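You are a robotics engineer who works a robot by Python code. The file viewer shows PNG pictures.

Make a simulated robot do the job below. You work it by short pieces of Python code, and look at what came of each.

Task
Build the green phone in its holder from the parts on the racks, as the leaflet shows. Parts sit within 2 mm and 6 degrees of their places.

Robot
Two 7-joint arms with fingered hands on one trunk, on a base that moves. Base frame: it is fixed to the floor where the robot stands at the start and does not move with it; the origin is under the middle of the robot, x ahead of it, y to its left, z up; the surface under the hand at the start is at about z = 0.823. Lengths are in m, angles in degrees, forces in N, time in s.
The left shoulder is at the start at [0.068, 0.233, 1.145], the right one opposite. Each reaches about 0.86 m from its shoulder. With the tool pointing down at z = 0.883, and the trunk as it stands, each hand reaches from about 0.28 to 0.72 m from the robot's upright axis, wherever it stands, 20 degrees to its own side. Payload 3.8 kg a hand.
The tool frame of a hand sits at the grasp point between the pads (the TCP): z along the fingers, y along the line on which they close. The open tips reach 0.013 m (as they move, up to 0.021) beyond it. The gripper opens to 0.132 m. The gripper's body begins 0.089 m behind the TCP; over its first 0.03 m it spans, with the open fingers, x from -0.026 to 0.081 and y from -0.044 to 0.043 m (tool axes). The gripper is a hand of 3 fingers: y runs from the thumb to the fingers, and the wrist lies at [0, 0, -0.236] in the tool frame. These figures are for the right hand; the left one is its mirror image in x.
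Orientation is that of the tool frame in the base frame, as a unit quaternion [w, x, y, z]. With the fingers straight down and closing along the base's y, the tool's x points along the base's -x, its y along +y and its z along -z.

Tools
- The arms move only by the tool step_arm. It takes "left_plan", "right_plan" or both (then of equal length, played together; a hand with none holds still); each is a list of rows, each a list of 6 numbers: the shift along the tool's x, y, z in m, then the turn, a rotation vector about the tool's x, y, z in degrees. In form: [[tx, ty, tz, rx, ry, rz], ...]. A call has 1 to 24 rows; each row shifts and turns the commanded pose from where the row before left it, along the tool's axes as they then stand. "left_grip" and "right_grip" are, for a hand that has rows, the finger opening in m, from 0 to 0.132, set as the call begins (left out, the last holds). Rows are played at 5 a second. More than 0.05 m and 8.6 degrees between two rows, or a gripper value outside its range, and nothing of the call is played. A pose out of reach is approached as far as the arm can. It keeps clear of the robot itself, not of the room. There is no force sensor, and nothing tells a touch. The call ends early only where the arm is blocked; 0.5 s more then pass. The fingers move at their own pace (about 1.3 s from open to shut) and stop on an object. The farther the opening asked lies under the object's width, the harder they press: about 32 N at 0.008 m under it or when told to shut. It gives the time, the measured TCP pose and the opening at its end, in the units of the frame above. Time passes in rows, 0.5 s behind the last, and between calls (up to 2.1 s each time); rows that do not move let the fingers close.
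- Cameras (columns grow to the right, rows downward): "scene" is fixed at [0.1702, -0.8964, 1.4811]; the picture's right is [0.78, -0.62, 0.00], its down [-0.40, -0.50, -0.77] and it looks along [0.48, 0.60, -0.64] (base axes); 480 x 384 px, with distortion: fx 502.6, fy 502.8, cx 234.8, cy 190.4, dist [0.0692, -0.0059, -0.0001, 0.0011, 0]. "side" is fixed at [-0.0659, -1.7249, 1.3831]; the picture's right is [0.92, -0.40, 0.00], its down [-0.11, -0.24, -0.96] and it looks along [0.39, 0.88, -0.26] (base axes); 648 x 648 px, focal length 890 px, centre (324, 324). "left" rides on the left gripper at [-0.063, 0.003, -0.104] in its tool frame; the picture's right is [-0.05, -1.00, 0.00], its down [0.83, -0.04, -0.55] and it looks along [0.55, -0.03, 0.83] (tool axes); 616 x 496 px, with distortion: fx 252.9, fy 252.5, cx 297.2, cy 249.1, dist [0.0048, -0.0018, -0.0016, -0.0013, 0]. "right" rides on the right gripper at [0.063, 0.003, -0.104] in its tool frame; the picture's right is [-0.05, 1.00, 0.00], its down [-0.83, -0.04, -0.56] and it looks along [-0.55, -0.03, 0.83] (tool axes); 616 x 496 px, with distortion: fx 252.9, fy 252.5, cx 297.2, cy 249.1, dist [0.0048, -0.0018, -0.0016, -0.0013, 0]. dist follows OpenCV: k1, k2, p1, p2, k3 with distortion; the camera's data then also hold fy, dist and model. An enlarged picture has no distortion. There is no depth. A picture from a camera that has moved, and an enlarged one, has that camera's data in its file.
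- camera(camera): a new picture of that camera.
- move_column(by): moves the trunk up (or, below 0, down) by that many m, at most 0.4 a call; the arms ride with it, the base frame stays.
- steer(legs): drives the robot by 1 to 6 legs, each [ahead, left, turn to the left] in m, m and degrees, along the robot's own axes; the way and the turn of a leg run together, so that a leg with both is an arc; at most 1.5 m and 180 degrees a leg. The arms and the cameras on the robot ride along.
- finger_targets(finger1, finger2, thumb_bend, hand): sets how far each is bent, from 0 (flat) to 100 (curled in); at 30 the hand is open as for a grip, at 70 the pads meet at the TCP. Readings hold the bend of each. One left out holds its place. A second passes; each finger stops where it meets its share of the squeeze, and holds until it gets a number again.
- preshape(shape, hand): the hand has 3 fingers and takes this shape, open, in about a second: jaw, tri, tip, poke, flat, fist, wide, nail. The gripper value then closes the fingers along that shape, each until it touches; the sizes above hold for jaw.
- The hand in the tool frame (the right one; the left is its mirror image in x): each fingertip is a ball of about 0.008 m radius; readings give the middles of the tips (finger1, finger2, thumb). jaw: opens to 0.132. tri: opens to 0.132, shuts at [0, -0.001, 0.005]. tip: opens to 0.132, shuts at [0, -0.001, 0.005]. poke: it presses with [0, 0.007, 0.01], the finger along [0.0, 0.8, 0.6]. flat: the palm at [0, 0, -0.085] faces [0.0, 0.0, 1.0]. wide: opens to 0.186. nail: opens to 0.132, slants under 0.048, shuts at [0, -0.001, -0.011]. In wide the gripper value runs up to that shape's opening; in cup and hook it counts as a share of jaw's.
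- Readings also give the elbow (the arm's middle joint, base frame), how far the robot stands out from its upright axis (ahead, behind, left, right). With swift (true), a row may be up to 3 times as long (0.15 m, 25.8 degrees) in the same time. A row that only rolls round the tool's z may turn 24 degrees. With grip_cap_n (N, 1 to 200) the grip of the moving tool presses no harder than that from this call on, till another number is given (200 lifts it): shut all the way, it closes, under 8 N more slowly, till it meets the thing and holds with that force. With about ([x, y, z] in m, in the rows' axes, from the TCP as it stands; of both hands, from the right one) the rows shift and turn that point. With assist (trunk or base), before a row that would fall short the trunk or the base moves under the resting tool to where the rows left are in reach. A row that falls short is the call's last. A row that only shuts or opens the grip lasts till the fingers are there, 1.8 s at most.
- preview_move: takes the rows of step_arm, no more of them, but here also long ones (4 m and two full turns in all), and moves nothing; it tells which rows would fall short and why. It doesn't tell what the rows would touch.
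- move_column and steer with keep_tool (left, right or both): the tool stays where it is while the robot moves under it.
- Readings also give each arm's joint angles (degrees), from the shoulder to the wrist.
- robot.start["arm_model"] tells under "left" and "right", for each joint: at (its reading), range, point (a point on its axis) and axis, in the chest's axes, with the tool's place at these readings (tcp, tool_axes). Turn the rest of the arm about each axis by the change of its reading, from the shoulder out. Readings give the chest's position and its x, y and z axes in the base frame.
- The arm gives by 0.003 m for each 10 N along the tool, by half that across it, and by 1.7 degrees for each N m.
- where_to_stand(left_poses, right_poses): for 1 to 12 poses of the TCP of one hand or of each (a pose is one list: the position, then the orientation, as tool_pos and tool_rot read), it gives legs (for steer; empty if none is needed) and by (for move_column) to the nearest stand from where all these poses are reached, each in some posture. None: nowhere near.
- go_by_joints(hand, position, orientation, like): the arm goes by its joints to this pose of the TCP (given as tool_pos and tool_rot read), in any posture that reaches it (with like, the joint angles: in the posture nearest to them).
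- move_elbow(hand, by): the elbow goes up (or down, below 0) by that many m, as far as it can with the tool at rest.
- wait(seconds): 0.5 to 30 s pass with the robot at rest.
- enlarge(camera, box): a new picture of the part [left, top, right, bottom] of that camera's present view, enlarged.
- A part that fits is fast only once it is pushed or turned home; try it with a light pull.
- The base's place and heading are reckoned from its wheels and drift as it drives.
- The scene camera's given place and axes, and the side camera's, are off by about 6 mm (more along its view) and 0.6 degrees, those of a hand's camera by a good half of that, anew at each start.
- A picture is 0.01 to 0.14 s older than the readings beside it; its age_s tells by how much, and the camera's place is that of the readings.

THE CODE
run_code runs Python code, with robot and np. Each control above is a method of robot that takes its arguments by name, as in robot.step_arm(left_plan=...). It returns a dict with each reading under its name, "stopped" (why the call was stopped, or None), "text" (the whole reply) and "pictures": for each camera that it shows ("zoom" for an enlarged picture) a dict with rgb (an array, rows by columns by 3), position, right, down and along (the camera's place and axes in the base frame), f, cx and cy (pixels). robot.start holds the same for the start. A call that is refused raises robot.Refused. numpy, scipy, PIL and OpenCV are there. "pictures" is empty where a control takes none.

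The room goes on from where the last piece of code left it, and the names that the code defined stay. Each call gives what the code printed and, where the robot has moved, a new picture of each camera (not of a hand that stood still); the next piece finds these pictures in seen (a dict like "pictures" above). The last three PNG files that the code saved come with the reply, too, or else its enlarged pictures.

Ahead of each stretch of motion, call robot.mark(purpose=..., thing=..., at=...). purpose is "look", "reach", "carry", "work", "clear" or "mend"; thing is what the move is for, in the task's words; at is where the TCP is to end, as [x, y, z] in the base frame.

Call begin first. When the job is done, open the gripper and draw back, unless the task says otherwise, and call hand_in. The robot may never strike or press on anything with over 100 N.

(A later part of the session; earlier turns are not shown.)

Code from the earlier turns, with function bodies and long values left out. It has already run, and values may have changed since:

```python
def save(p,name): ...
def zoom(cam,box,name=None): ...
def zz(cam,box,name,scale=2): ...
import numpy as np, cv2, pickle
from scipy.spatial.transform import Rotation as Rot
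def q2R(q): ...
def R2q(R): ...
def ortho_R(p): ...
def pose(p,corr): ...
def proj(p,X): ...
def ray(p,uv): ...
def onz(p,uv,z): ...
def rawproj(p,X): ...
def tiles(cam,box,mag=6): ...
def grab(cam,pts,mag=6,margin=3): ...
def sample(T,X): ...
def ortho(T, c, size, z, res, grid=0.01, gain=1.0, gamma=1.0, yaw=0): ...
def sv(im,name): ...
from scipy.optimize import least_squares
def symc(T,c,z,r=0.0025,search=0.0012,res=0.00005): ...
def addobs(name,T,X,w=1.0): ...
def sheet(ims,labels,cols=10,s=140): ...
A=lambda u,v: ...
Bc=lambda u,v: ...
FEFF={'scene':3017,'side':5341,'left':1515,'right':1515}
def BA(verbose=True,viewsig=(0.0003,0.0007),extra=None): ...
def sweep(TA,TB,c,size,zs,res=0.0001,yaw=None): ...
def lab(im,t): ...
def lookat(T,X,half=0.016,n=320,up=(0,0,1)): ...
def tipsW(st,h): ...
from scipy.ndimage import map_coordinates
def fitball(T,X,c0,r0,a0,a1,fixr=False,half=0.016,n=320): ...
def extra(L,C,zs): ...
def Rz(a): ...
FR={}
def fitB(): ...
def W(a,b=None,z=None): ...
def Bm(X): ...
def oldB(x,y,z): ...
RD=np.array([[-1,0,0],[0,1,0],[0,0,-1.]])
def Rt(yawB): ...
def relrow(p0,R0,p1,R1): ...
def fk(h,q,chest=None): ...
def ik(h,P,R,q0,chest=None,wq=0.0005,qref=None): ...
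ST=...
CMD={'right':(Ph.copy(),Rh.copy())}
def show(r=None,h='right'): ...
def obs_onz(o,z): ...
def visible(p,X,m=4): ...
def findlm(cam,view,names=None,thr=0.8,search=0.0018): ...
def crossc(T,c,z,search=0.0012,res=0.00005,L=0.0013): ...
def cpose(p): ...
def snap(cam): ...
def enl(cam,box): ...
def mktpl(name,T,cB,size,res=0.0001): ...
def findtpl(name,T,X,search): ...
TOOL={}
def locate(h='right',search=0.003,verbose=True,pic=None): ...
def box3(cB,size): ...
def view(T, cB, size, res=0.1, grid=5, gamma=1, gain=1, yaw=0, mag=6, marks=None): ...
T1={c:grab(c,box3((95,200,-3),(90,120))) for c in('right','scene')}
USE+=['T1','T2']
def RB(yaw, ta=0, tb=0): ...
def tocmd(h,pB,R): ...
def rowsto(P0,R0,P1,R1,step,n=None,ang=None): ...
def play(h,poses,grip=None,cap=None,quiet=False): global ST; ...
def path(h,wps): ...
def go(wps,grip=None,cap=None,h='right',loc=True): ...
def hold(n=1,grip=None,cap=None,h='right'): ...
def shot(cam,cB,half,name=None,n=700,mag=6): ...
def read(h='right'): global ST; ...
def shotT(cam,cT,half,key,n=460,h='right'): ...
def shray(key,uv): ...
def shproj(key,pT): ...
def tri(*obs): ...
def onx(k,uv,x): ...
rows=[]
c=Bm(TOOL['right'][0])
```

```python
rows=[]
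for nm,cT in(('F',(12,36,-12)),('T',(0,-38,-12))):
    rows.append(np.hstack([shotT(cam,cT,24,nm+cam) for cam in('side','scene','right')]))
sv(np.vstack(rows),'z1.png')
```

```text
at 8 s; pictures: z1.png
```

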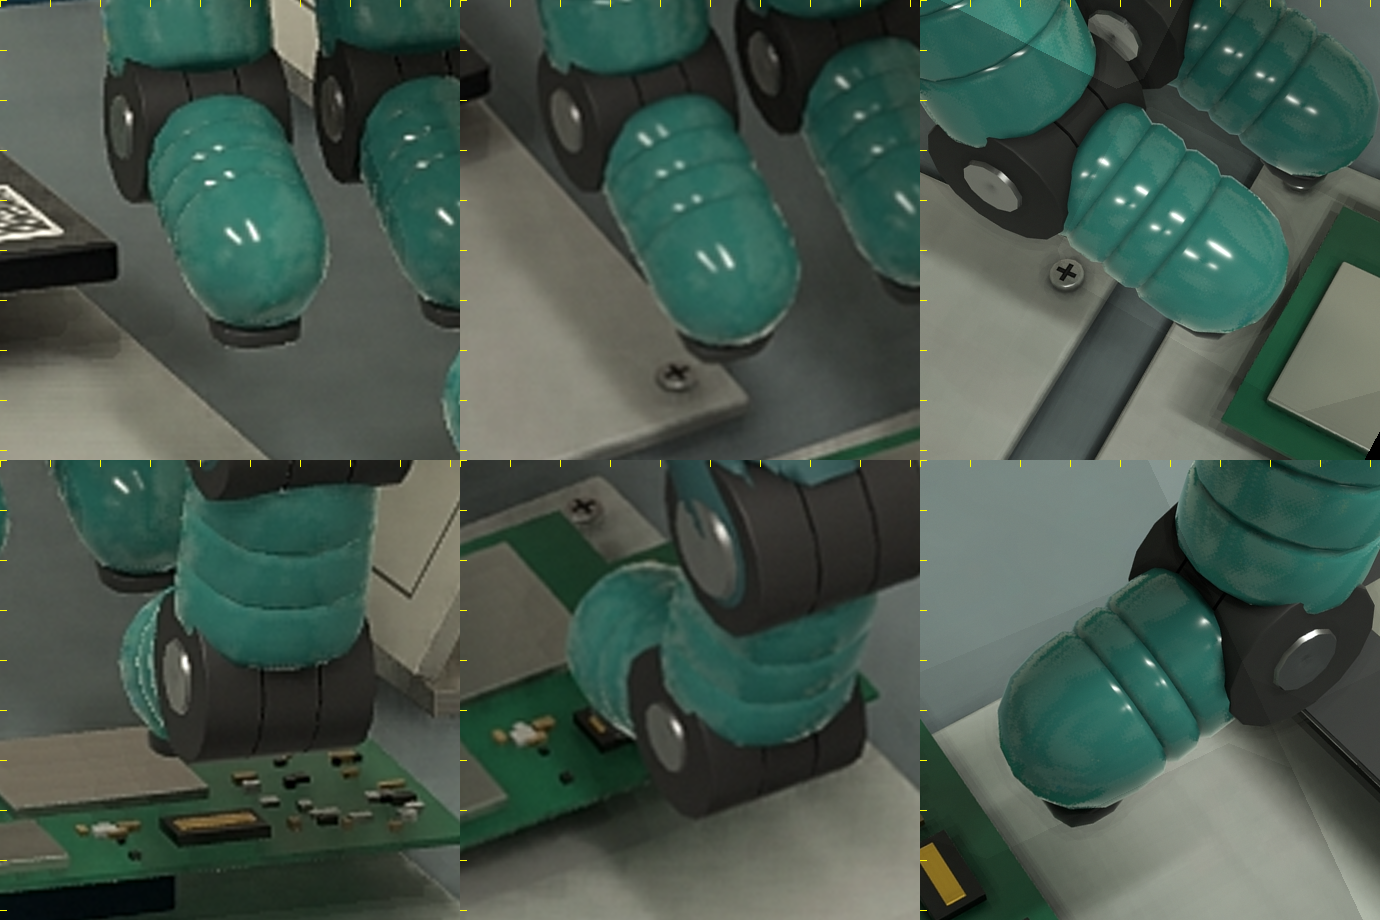

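```python
print('F DIP',tri(('Fside',(120,126)),('Fscene',(104,122)),('Fright',(72,184))))
print('T DIP',tri(('Tside',(177,217)),('Tscene',(205,279)),('Tright',(386,199))))
print('F nail',onx('Fside',(264,346),11.8),onx('Fscene',(273,357),11.8),onx('Fright',(298,337),16))
print('T nail',onx('Tright',(152,366),4.6),onx('Tright',(152,366),5.2),onx('Tright',(128,348),2),tri(('Tright',(152,366)),('Tside',(152,289))))
```

```text
F DIP (array([ 19.95,  49.36, -20.09]), array([0.08, 0.28, 0.27]))
T DIP (array([  9.74, -50.31, -18.18]), array([0.03, 0.19, 0.18]))
F nail [11.8  24.47 -2.8 ] [11.8  26.27 -1.92] [16.   25.43 -4.74]
T nail [  4.6  -25.19  -2.93] [  5.2  -24.89  -3.94] [  2.   -23.9   -4.11] (array([  4.36, -25.37,  -2.13]), array([0.2, 0.2]))
at 8 s; pictures: none, as the robot has not moved
```

```python
go([((140.2,70.2,-7.7),-2.33,5)])
c=Bm(TOOL['right'][0])
sv(np.hstack([shot('side',c+[0,0,5],38),shot('scene',c+[0,0,5],38)]),'z1.png')
zz('right',[210,150,400,310],'z2.png')
```

```text
t 8.7 stop None B [138.47  72.35  -5.65] cmd [138.54  71.18  -6.96] roterr [0.27 0.08 0.38] w 0.0418 bend [61.0, 61.0, 43.0] tips [[0.0121, 0.0287, -0.0113], [-0.0115, 0.0285, -0.0111], [-0.0005, -0.0299, -0.012]] q [99.7, 45.4, -82.1, 49.6, -84.1, 80.0, 123.7] chest [0.0231, 0.0002, 1.1277]
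true TCP B [139.59  71.02  -6.62] yaw -2.51 tilt(b,a) 0.01 -0.08 | true-cmd [ 1.05 -0.16  0.34] | sd [0.05 0.07 0.25] B1:0.1 P1:0.5 P2:0.5
at 9 s; pictures: scene, right, side, z1.png, z2.png
```

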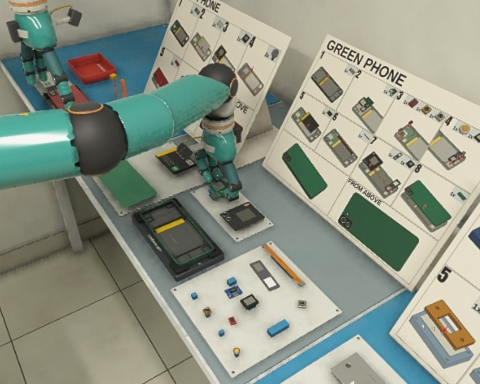

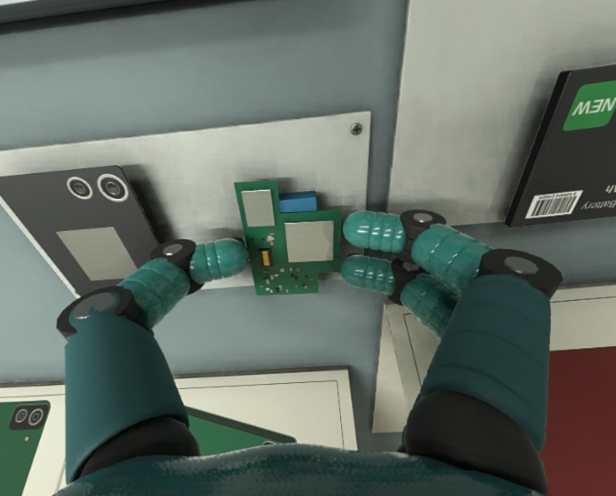

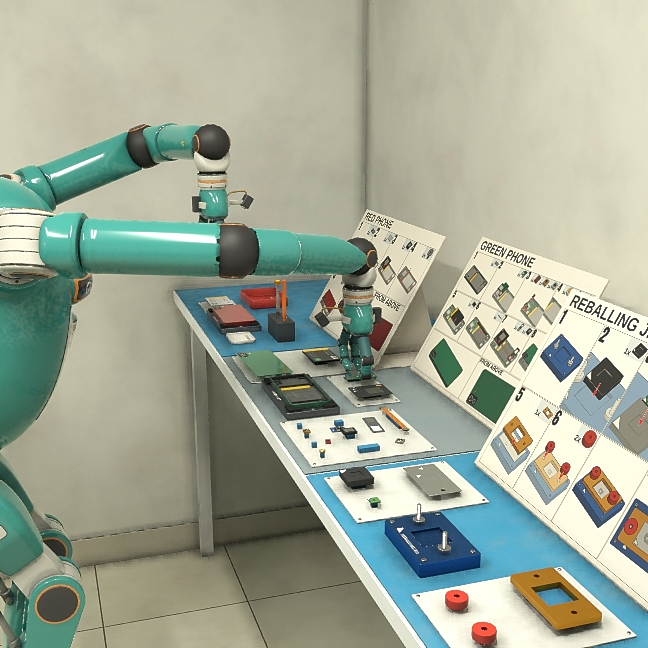

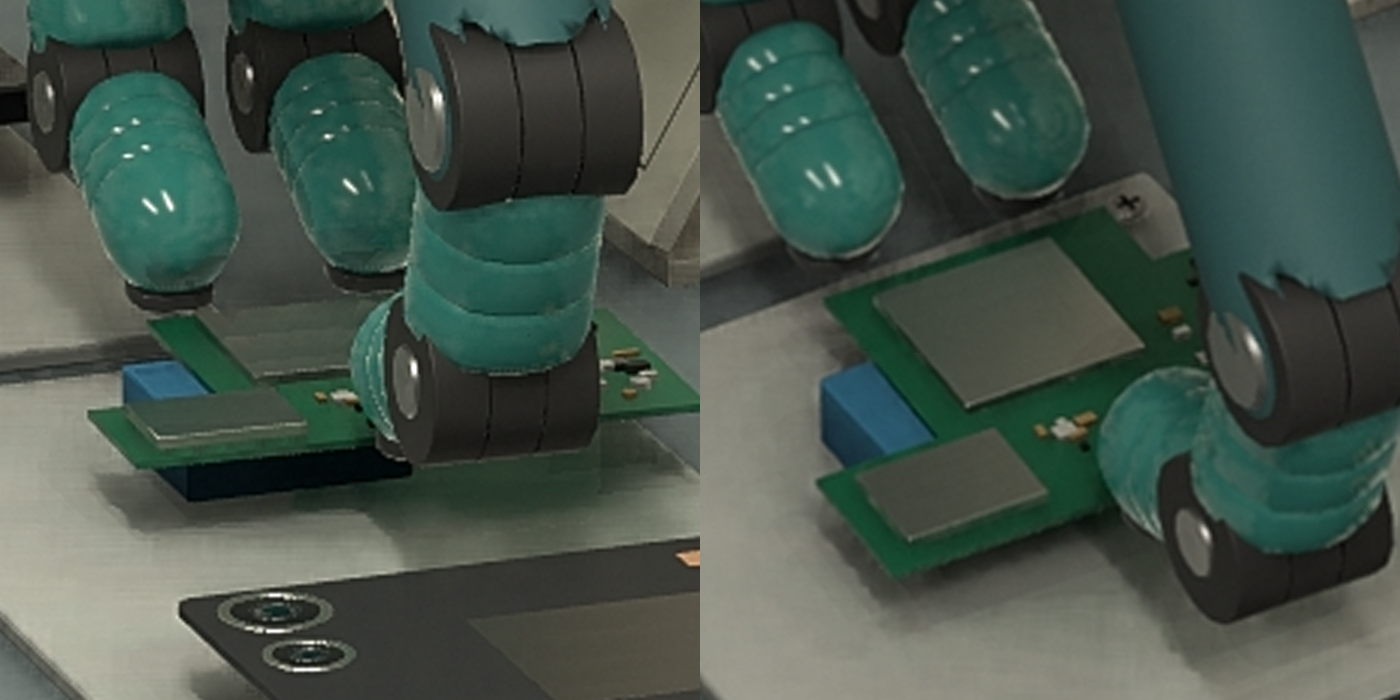

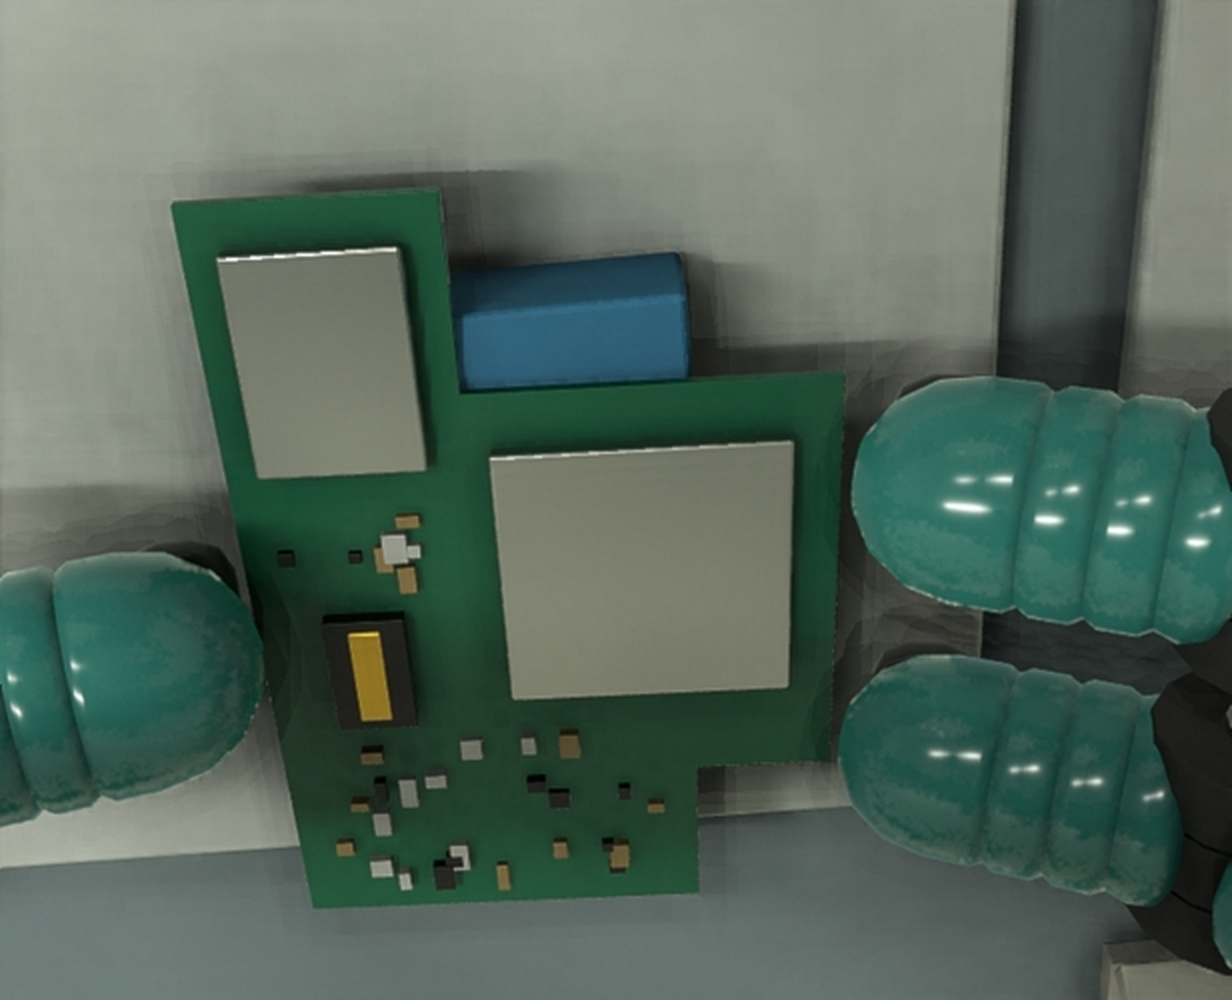

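```python
zb=(0.8396-FR['O'][2])*1000
mktpl('BA1',T1['right'],(92,181,zb),(0.016,0.014)); mktpl('BA2',T1['right'],(128,187,zb),(0.014,0.012))
Tsh=grab('scene',box3((130,-23,-3.4),(80,70)))
mktpl('SH1',Tsh,(122.5,-11.5,-3.45),(0.008,0.008)); mktpl('SH2',Tsh,(122.5,-39.5,-3.45),(0.008,0.008))
USE+=['BA1','BA2','SH1','SH2']
locate(pic='z3.png')
go([((140.2,70.2,-8.0),-2.33,5)])
c=Bm(TOOL['right'][0])
sv(np.hstack([shot('side',c+[-8,24,4],14),shot('side',c+[-3,-24,4],14)]),'z1.png')
```

```text
true TCP B [139.62  71.04  -6.68] yaw -2.49 tilt(b,a) 0.11 -0.08 | true-cmd [ 1.09 -0.14  0.28] | sd [0.03 0.05 0.07] B1:0.4 P1:1.1 P2:1.6 BA1:0.2 BA2:0.3 SH1:3.1 SH2:0.4
t 9.3 stop None B [139.96  71.6   -6.75] cmd [139.11  70.34  -8.28] roterr [-0.13 -0.12 -0.16] w 0.0418 bend [61.0, 61.0, 43.0] tips [[0.0121, 0.0287, -0.0113], [-0.0115, 0.0285, -0.0111], [-0.0005, -0.0299, -0.012]] q [99.4, 45.6, -81.9, 49.8, -84.0, 79.4, 123.0] chest [0.0232, 0.0002, 1.1277]
true TCP B [140.59  70.71  -8.27] yaw -2.00 tilt(b,a) -0.06 0.35 | true-cmd [1.47 0.37 0.01] | sd [0.03 0.05 0.08] B1:0.7 P1:0.6 P2:2.1 BA2:0.4 SH1:3.0 SH2:0.6
at 9 s; pictures: scene, side, z3.png, z1.png
```

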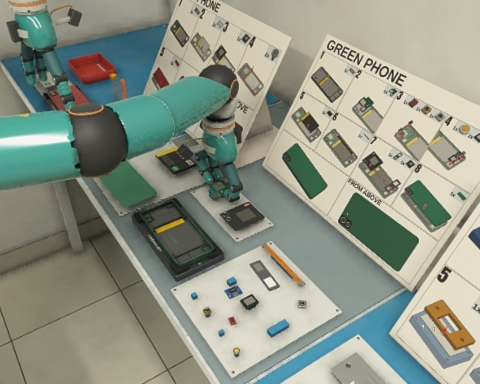

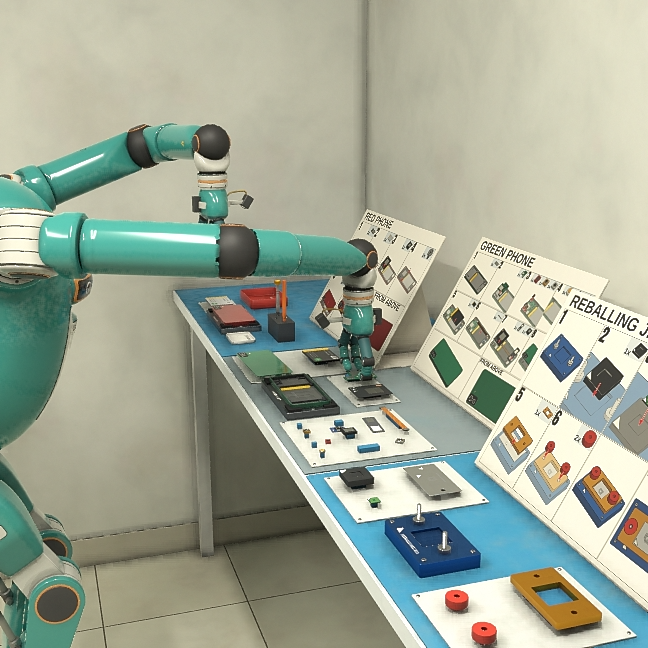

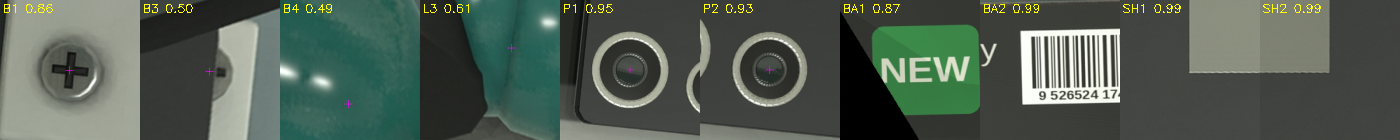

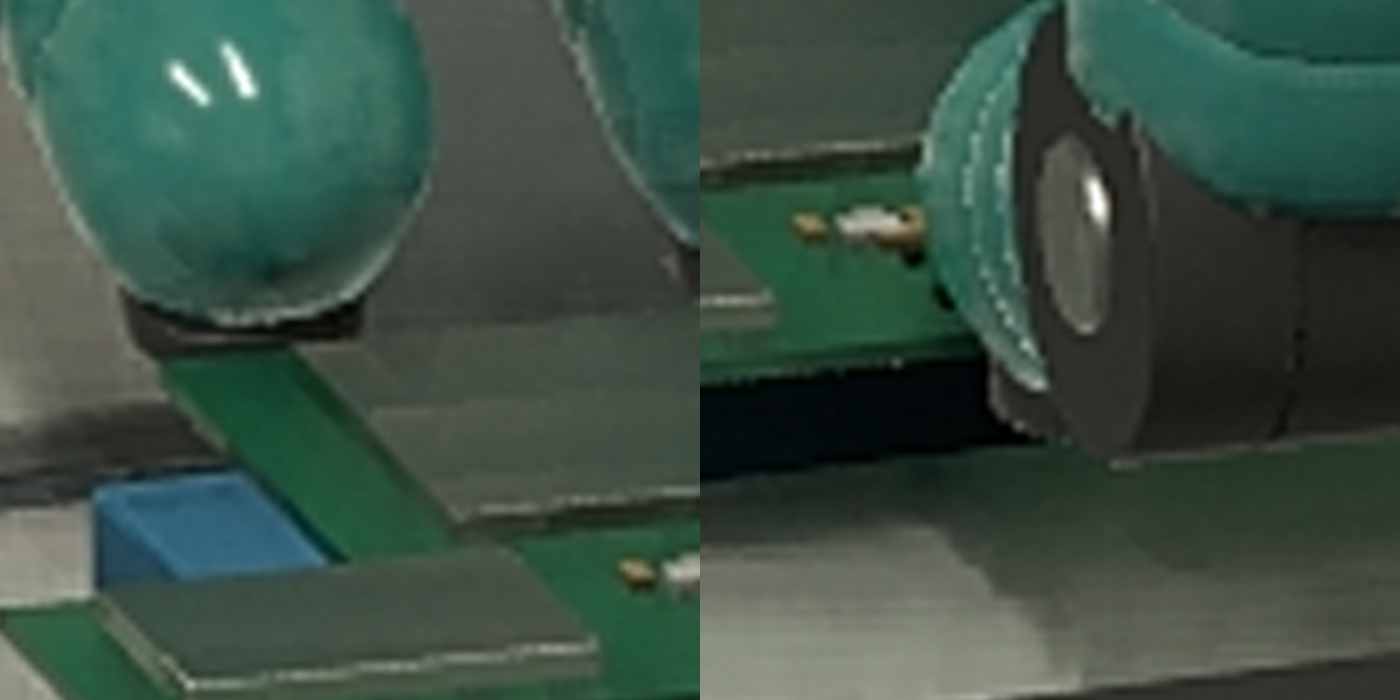

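```python
for n in('SH1','BA1'): USE.remove(n)
P,R=CMD['right']
play('right',[(P+np.array([0,-0.0003,-0.0015]),R)]); locate()
hold(1,grip=0.0,cap=5); locate()
c=Bm(TOOL['right'][0])
sv(np.hstack([shot('side',c+[0,0,5],38),shot('scene',c+[0,0,5],38)]),'z1.png')
zz('right',[210,150,400,310],'z2.png')
```

```text
t 10.0 stop None B [138.08  70.3   -9.35] cmd [139.15  70.04  -9.78] roterr [-0.13 -0.12 -0.16] w 0.0418 bend [61.0, 61.0, 43.0] tips [[0.0121, 0.0287, -0.0113], [-0.0115, 0.0285, -0.0111], [-0.0001, -0.0307, -0.0123]] q [99.2, 45.7, -81.9, 50.0, -84.1, 79.2, 123.1] chest [0.023, 0.0002, 1.1278]
true TCP B [140.06  69.91  -9.77] yaw -2.01 tilt(b,a) -0.17 0.35 | true-cmd [ 0.92 -0.13  0.01] | sd [0.03 0.05 0.08] B1:0.3 P1:0.7 P2:1.5 BA2:0.1 SH2:1.2
t 10.7 stop None B [137.99  70.19  -9.25] cmd [139.15  70.04  -9.78] roterr [-0.13 -0.12 -0.16] w 0.0406 bend [62.0, 62.0, 44.0] tips [[0.0124, 0.0279, -0.011], [-0.0123, 0.0282, -0.0113], [0.0, -0.0287, -0.0134]] q [99.2, 45.7, -82.0, 49.9, -84.1, 79.3, 123.0] chest [0.023, 0.0001, 1.1278]
true TCP B [140.03  69.91  -9.74] yaw -1.99 tilt(b,a) -0.21 0.33 | true-cmd [ 0.89 -0.13  0.04] | sd [0.03 0.05 0.08] B1:0.1 P1:0.5 P2:1.4 BA2:0.2 SH2:1.0
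at 11 s; pictures: scene, side, z1.png, z2.png
```

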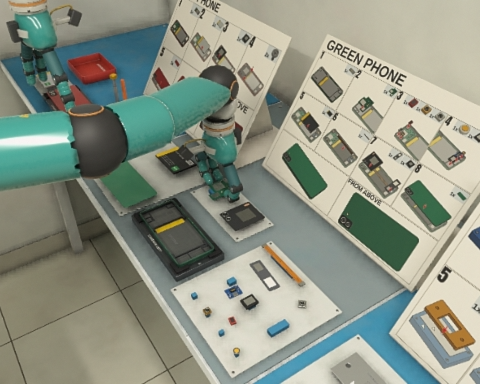

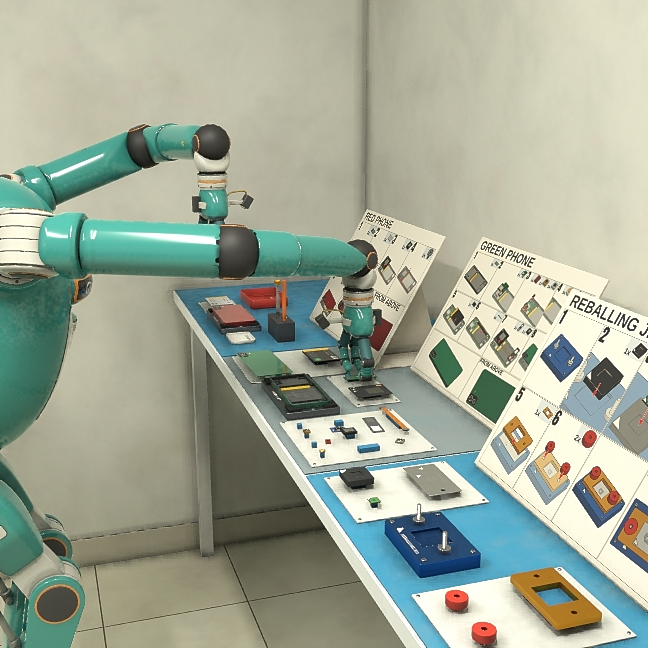

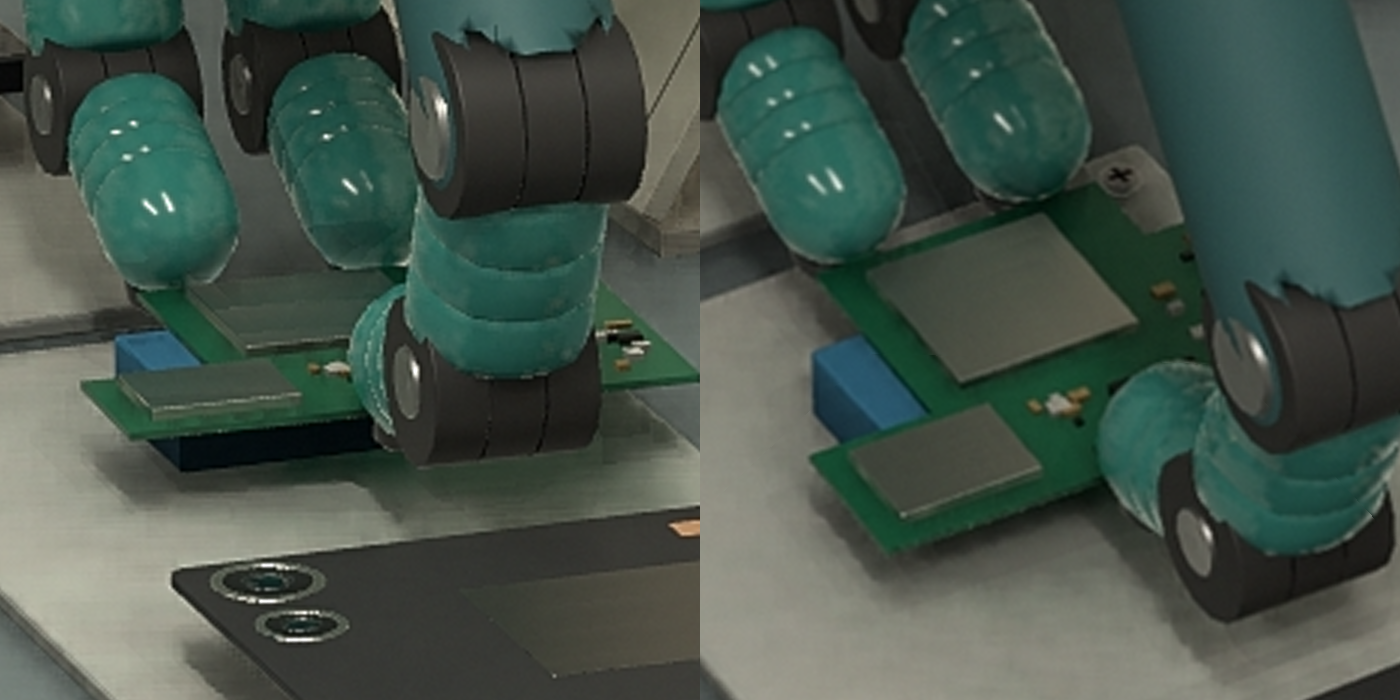

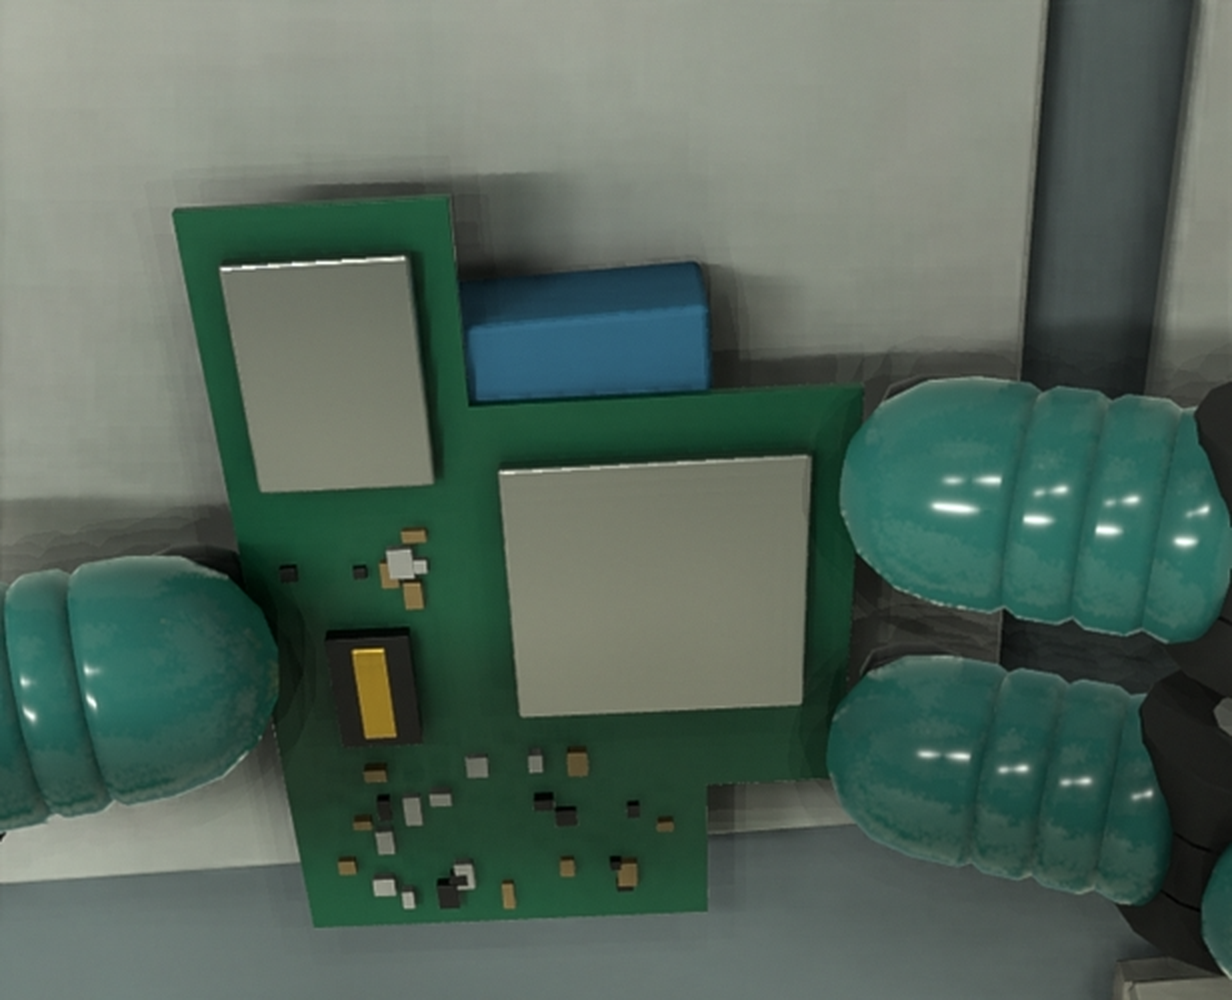

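```python
def samp(T,X):
    sh=X.shape[:-1]; X=X.reshape(-1,3); out=np.full((len(X),3),np.nan); best=np.full(len(X),1.5)
    for p in T:
        uv=proj(p,X); h,w=p['rgb'].shape[:2]
        m=np.minimum(np.minimum(uv[:,0],w-uv[:,0]),np.minimum(uv[:,1],h-uv[:,1])); k=m>best
        if not k.any(): continue
        if 'sm' not in p: p['sm']=cv2.GaussianBlur(p['rgb'].astype(np.float32),(0,0),0.8)
        out[k]=np.stack([map_coordinates(p['sm'][...,c],[uv[k,1]-.5,uv[k,0]-.5],order=1) for c in range(3)],1); best[k]=m[k]
    return out.reshape(sh+(3,))
def prism(poly,zt,zb=None,r=0.0,mode='sil',ds=1.0):
    # poly counter-clockwise in (a,b); returns sample points (a,b,zt,zb,na,nb)
    out=[]; poly=np.array(poly,float)
    if np.cross(poly,np.roll(poly,-1,0)).sum()<0: poly=poly[::-1]
    for p,q in zip(poly,np.roll(poly,-1,0)):
        L=np.linalg.norm(q-p); t=(q-p)/L; n=np.array([t[1],-t[0]]); m=r+0.6
        if L<=2*m: continue
        for s in np.linspace(m,L-m,max(2,int((L-2*m)/ds))): out.append([*(p+t*s),zt,zt if zb is None else zb,*n])
    return np.array(out)
def rect(a0,a1,b0,b1): return [(a0,b0),(a1,b0),(a1,b1),(a0,b1)]
def crect(la,lb,ca=0,cb=0): return rect(ca-la/2,ca+la/2,cb-lb/2,cb+lb/2)
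def circ(r,zt,zb=None,c=(0,0),n=36):
    a=np.arange(n)*2*np.pi/n; return np.c_[c[0]+r*np.cos(a),c[1]+r*np.sin(a),np.full(n,zt),np.full(n,zt if zb is None else zb),np.cos(a),np.sin(a)]
def PR(x): return Rot.from_rotvec([x[4],x[5],0],degrees=True).as_matrix()@Rz(x[3])
def Wv(P): return FR['O']+(np.asarray(P)/1000.)@Rz(FR['yaw']).T
def capsules(h='right'):
    P,R=TOOL[h]; tips=np.array(ST[h+'_fingertips'])*1000; out=[]
    for i,t in enumerate(tips):
        sg=1 if i<2 else -1; r=8.2 if i<2 else 9.2
        sl=np.radians(np.clip((5-t[2])/16.2,0,1.05)**0.6*68)
        d=t+22*np.array([0,sg*np.sin(sl),-np.cos(sl)]); pp=d+np.array([0,sg*9,-33]); b=np.array([t[0],sg*38,-100])
        f=lambda v:Bm(P+R@(v/1000.))
        out+=[(f(t),f(d),r),(f(d),f(pp),r+3),(f(pp),f(b),r+4)]
    return out
def occluded(C,X,caps):
    occ=np.zeros(len(X),bool); d=C-X; d/=np.linalg.norm(d,axis=1,keepdims=True)
    for a,b,r in caps:
        for s in np.linspace(0,1,8):
            v=a+(b-a)*s-X; al=(v*d).sum(1); occ|=(np.linalg.norm(v-al[:,None]*d,axis=1)<r)&(al>-r)
    return occ
def fitpart(M,x0,cams=('right','scene','side'),wins=(1.2,0.6,0.35),tilt=3.0,zsig=2.0,Ts=None,pic=None,caps=True,keep=None,verbose=True,yawsig=10):
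    x=np.array(list(x0)+[0]*(6-len(x0)),float); xp=x.copy()
    ext=np.abs(M[:,:2]).max(0)+4
    corners=np.array([[i*ext[0],j*ext[1],k] for i in(-1,0,1) for j in(-1,0,1) for k in(-5,3)])@PR(x).T+x[:3]
    Ts=Ts or {c:grab(c,Wv(corners)) for c in cams}
    cp=capsules() if caps else []
    for win in wins:
        D=[]
        for c,T in Ts.items():
            C=Bm(cpose(T[0])[1]); R=PR(x); n=np.c_[M[:,4:6],np.zeros(len(M))]
            N=n@R.T; Xt=M[:,:3]@R.T+x[:3]; face=((C-Xt)*N).sum(1)>0
            L=np.c_[M[:,:2],np.where(face,M[:,3],M[:,2])]; X=L@R.T+x[:3]; Tn=np.cross(R[:,2],N)
            dist=np.linalg.norm(X-C,axis=1); v=(X-C)/dist[:,None]; m=np.cross(v,Tn); m/=np.linalg.norm(m,axis=1,keepdims=True)
            px=dist.mean()/FEFF[c]; w_=max(win,2.0*px); s=np.arange(-w_-px,w_+px,px/2)
            G=X[:,None,None]+s[None,:,None,None]*m[:,None,None]+np.array([-.3,0,.3])[None,None,:,None]*Tn[:,None,None]
            col=np.sqrt(np.maximum(samp(T,Wv(G)).mean(2),0)*255); g=np.linalg.norm(np.gradient(col,axis=1),axis=2); bad=np.isnan(g).any(1); g=np.nan_to_num(g)
            g2=g*np.exp(-(s/w_)**2*0.7); j=g2[:,1:-1].argmax(1)+1; i=np.arange(len(M))
            dj=np.clip((g[i,j-1]-g[i,j+1])/(2*(g[i,j-1]-2*g[i,j]+g[i,j+1])-1e-9),-1,1)
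            ok=~bad&(g[i,j]>1.5)&(j>1)&(j<len(s)-2)&~occluded(C,X,cp)
            if keep is not None: ok&=keep(c,M)
            Y=X+(s[j]+dj*px/2)[:,None]*m
            D.append((c,L[ok],Y[ok],m[ok],0.03+0.6*px))
        def res(x): 
            R=PR(x); return [((L@R.T+x[:3]-Y)*m).sum(1) for c,L,Y,m,sg in D]
        f=lambda x:np.concatenate([r/d[4] for r,d in zip(res(x),D)]+[3*np.array([(x[4]-xp[4])/tilt,(x[5]-xp[5])/tilt,(x[2]-xp[2])/zsig,(x[3]-xp[3])/yawsig,(x[0]-xp[0])/5,(x[1]-xp[1])/5])])
        s_=least_squares(f,x,loss='cauchy' if win<1 else 'soft_l1',f_scale=1.5); x=s_.x
    sd=np.sqrt(np.diag(np.linalg.inv(s_.jac.T@s_.jac+1e-9*np.eye(6))))*2
    if verbose: print('part a,b,z',np.round(x[:3],2),'yaw %.2f tilt(a,b) %.2f %.2f'%tuple(x[3:]),'sd',np.round(sd,2),[(d[0],len(r),round(float(np.median(np.abs(r))),3) if len(r) else None) for r,d in zip(res(x),D)])
    if pic:
        ims=[]; half=np.linalg.norm(ext)*1.05; n_=1400//max(2,len(D))
        for c,L,Y,m,sg in D:
            im,(X0,rv,dn,hf,nn)=lookat(Ts[c],Wv(x[:3]),half/1000,n_,(0,0,1) if c in('scene','side') else (1,0,0)); im=im.copy(); t=cpose(Ts[c][0])[1]; ax=np.cross(rv,dn)
            for pts,colr in((Y,(255,255,0)),(L@PR(x).T+x[:3],(255,0,255))):
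                d=Wv(pts)-t; Q=t+d*(((X0-t)@ax)/(d@ax))[:,None]-X0; uv=np.c_[Q@rv,Q@dn]/(2*hf/nn)+nn/2
                for u,v in uv: cv2.circle(im,(int(u*4-2),int(v*4-2)),4,colr,-1,cv2.LINE_AA,2)
            ims.append(im)
        sv(np.hstack(ims),pic)
    return x
def toloc(pts,c,yaw): return (np.array(pts)-c)@Rz(yaw)[:2,:2]
bp=toloc([(172.8,80.5),(171.4,46.3),(107.1,48.9),(107.9,66.8),(122.7,66.2),(123.9,93.6),(158.9,92.2),(158.5,81.2)],(140.17,70.25),-2.33); print(np.round(bp,2))
bpoly=[(32.18,11.55),(32.18,-22.67),(-32.18,-22.67),(-32.18,-4.75),(-17.25,-4.75),(-17.25,22.67),(17.85,22.67),(17.85,11.55)]
MB=prism(bpoly,0,-0.9)
x=fitpart(MB,(140.17,70.25,-3.3,-2.33),pic='z1.png')
```

```text
[[ 32.19  11.57]
 [ 32.18 -22.66]
 [-32.17 -22.68]
 [-32.1   -4.76]
 [-17.29  -4.76]
 [-17.21  22.67]
 [ 17.82  22.69]
 [ 17.87  11.69]]
part a,b,z [140.18  69.85  -3.54] yaw -2.03 tilt(a,b) 0.06 0.10 sd [0.04 0.02 0.05 0.05 0.13 0.06] [('right', 172, 0.02), ('scene', 113, 0.126), ('side', 127, 0.07)]
at 11 s; pictures: z1.png
```

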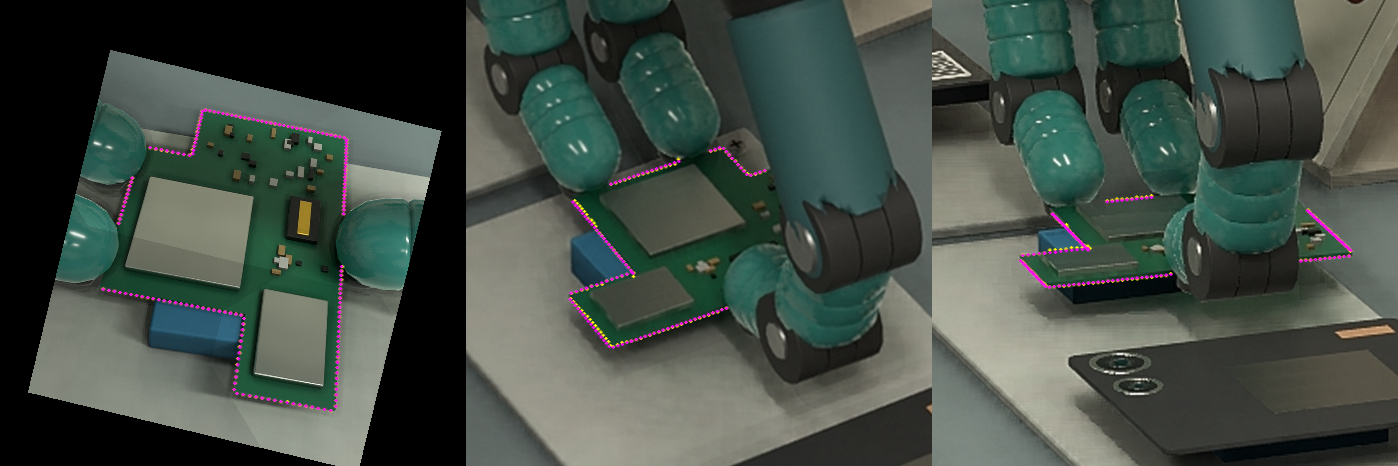

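```python
HELD={}
def setheld(x,h='right'):
    P,R=TOOL[h]; Rw=Rz(FR['yaw'])@PR(x); HELD[h]=(R.T@(Wv(x[:3])-P),R.T@Rw)
    print('in hand',np.round(HELD[h][0]*1000,2))
def heldpose(h='right'):
    P,R=TOOL[h]; Rb=Rz(FR['yaw']).T@R@HELD[h][1]
    s=least_squares(lambda v:Rot.from_matrix(PR([0,0,0,*v]).T@Rb).as_rotvec(),[np.degrees(np.arctan2(Rb[1,0],Rb[0,0])),0,0])
    return np.r_[Bm(P+R@HELD[h][0]),s.x]
def toolfor(x,h='right',level=False):
    # tool pose that puts the held part at x; level=False keeps the tool upright
    x=list(x)+[0]*(6-len(x))
    R=Rz(FR['yaw'])@PR(x)@HELD[h][1].T
    if not level:
        Rb=Rz(FR['yaw']).T@R@RD.T; R=RB(np.degrees(np.arctan2(Rb[1,0],Rb[0,0])))
    return Bm(Wv(x[:3])-R@HELD[h][0]),R
setheld(x)
robot.mark(purpose='carry',thing='main board',at=[float(v) for v in W(0,57,3)])
pt,Rr=toolfor((0,56.95,15,0))
go([((140,69.9,6),-2,8),((130,69,20),-2,18),((20,58.5,22),Rr,37),((4,57,17),Rr,18),(pt,Rr,9)])
x=fitpart(MB,heldpose(),pic='z1.png'); setheld(x)
```

```text
in hand [-0.17 -0.02 -6.2 ]
t 13.0 stop None B [-1.78 56.83  7.15] cmd [-1.06 57.1   8.76] roterr [-0.09  0.11 -0.19] w 0.0396 bend [63.0, 63.0, 46.0] tips [[0.012, 0.0269, -0.0112], [-0.0121, 0.0266, -0.0107], [0.0003, -0.0288, -0.0122]] q [98.4, 69.2, -84.2, 99.1, -86.7, 75.6, 147.1] chest [0.0228, 0.0007, 1.1284]
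true TCP B [2.000e-02 5.619e+01 8.140e+00] yaw 0.03 tilt(b,a) 0.26 0.12 | true-cmd [ 1.08 -0.91 -0.62] | sd [0.03 0.04 0.06] B1:0.3 B4:0.5 L2:0.2 L3:0.7 L4:1.5 P1:0.9 P2:0.8 T1:1.2 T2:0.6 SH2:2.6
part a,b,z [ 0.13 56.66 13.32] yaw -0.15 tilt(a,b) -2.24 0.27 sd [0.04 0.03 0.06 0.06 0.16 0.09] [('right', 165, 0.063), ('scene', 101, 0.158), ('side', 142, 0.146)]
in hand [-0.09  0.48 -5.18]
at 13 s; pictures: scene, right, side, z1.png
```

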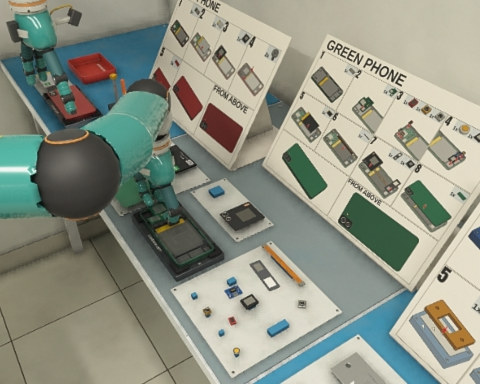

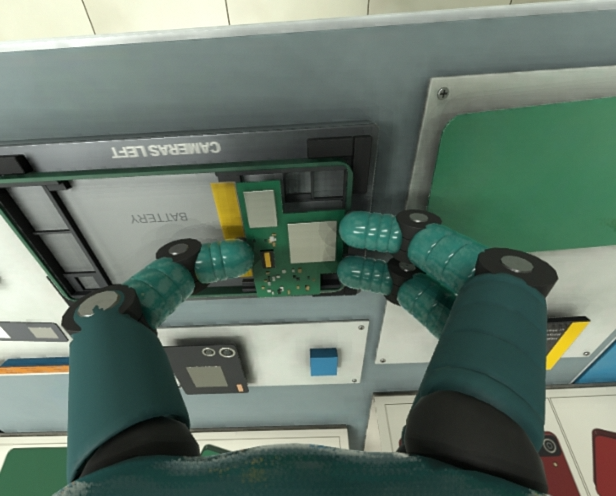

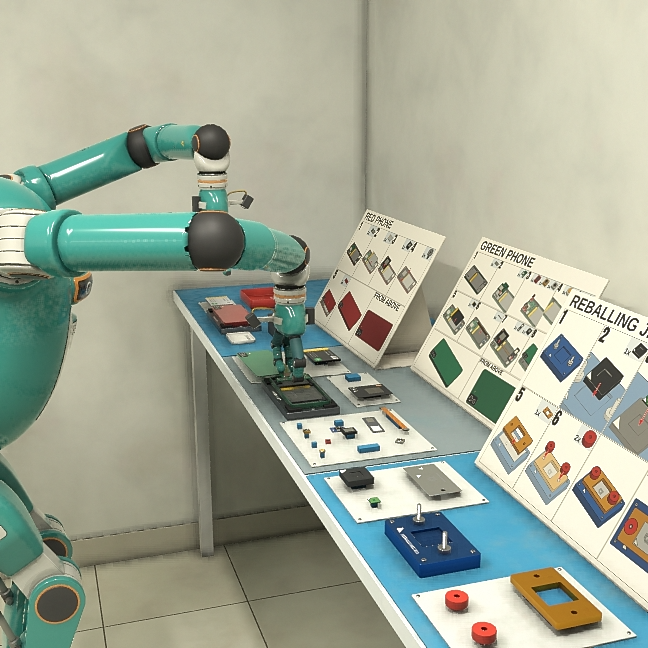

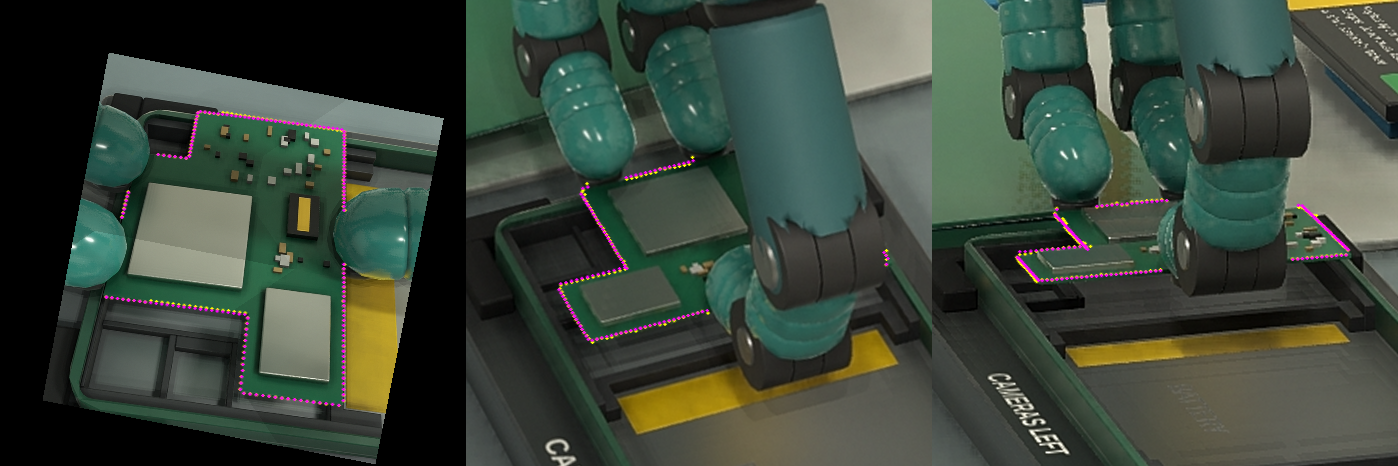

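```python
c=Bm(TOOL['right'][0])
sv(np.hstack([shot('side',c+[-8,24,4],14),shot('scene',c+[-8,24,4],14)]),'z1.png')
Tph2=grab('right',box3((0,0,0),(80,180)))
sv(view(Tph2,(-15,55,0),(50,70),0.05,grid=5,gamma=0.6),'z2.png')
sv(view(Tph2,(0,-55,0),(80,60),0.07,grid=5,gamma=0.7),'z3.png')
```

```text
at 13 s; pictures: z1.png, z2.png, z3.png
```

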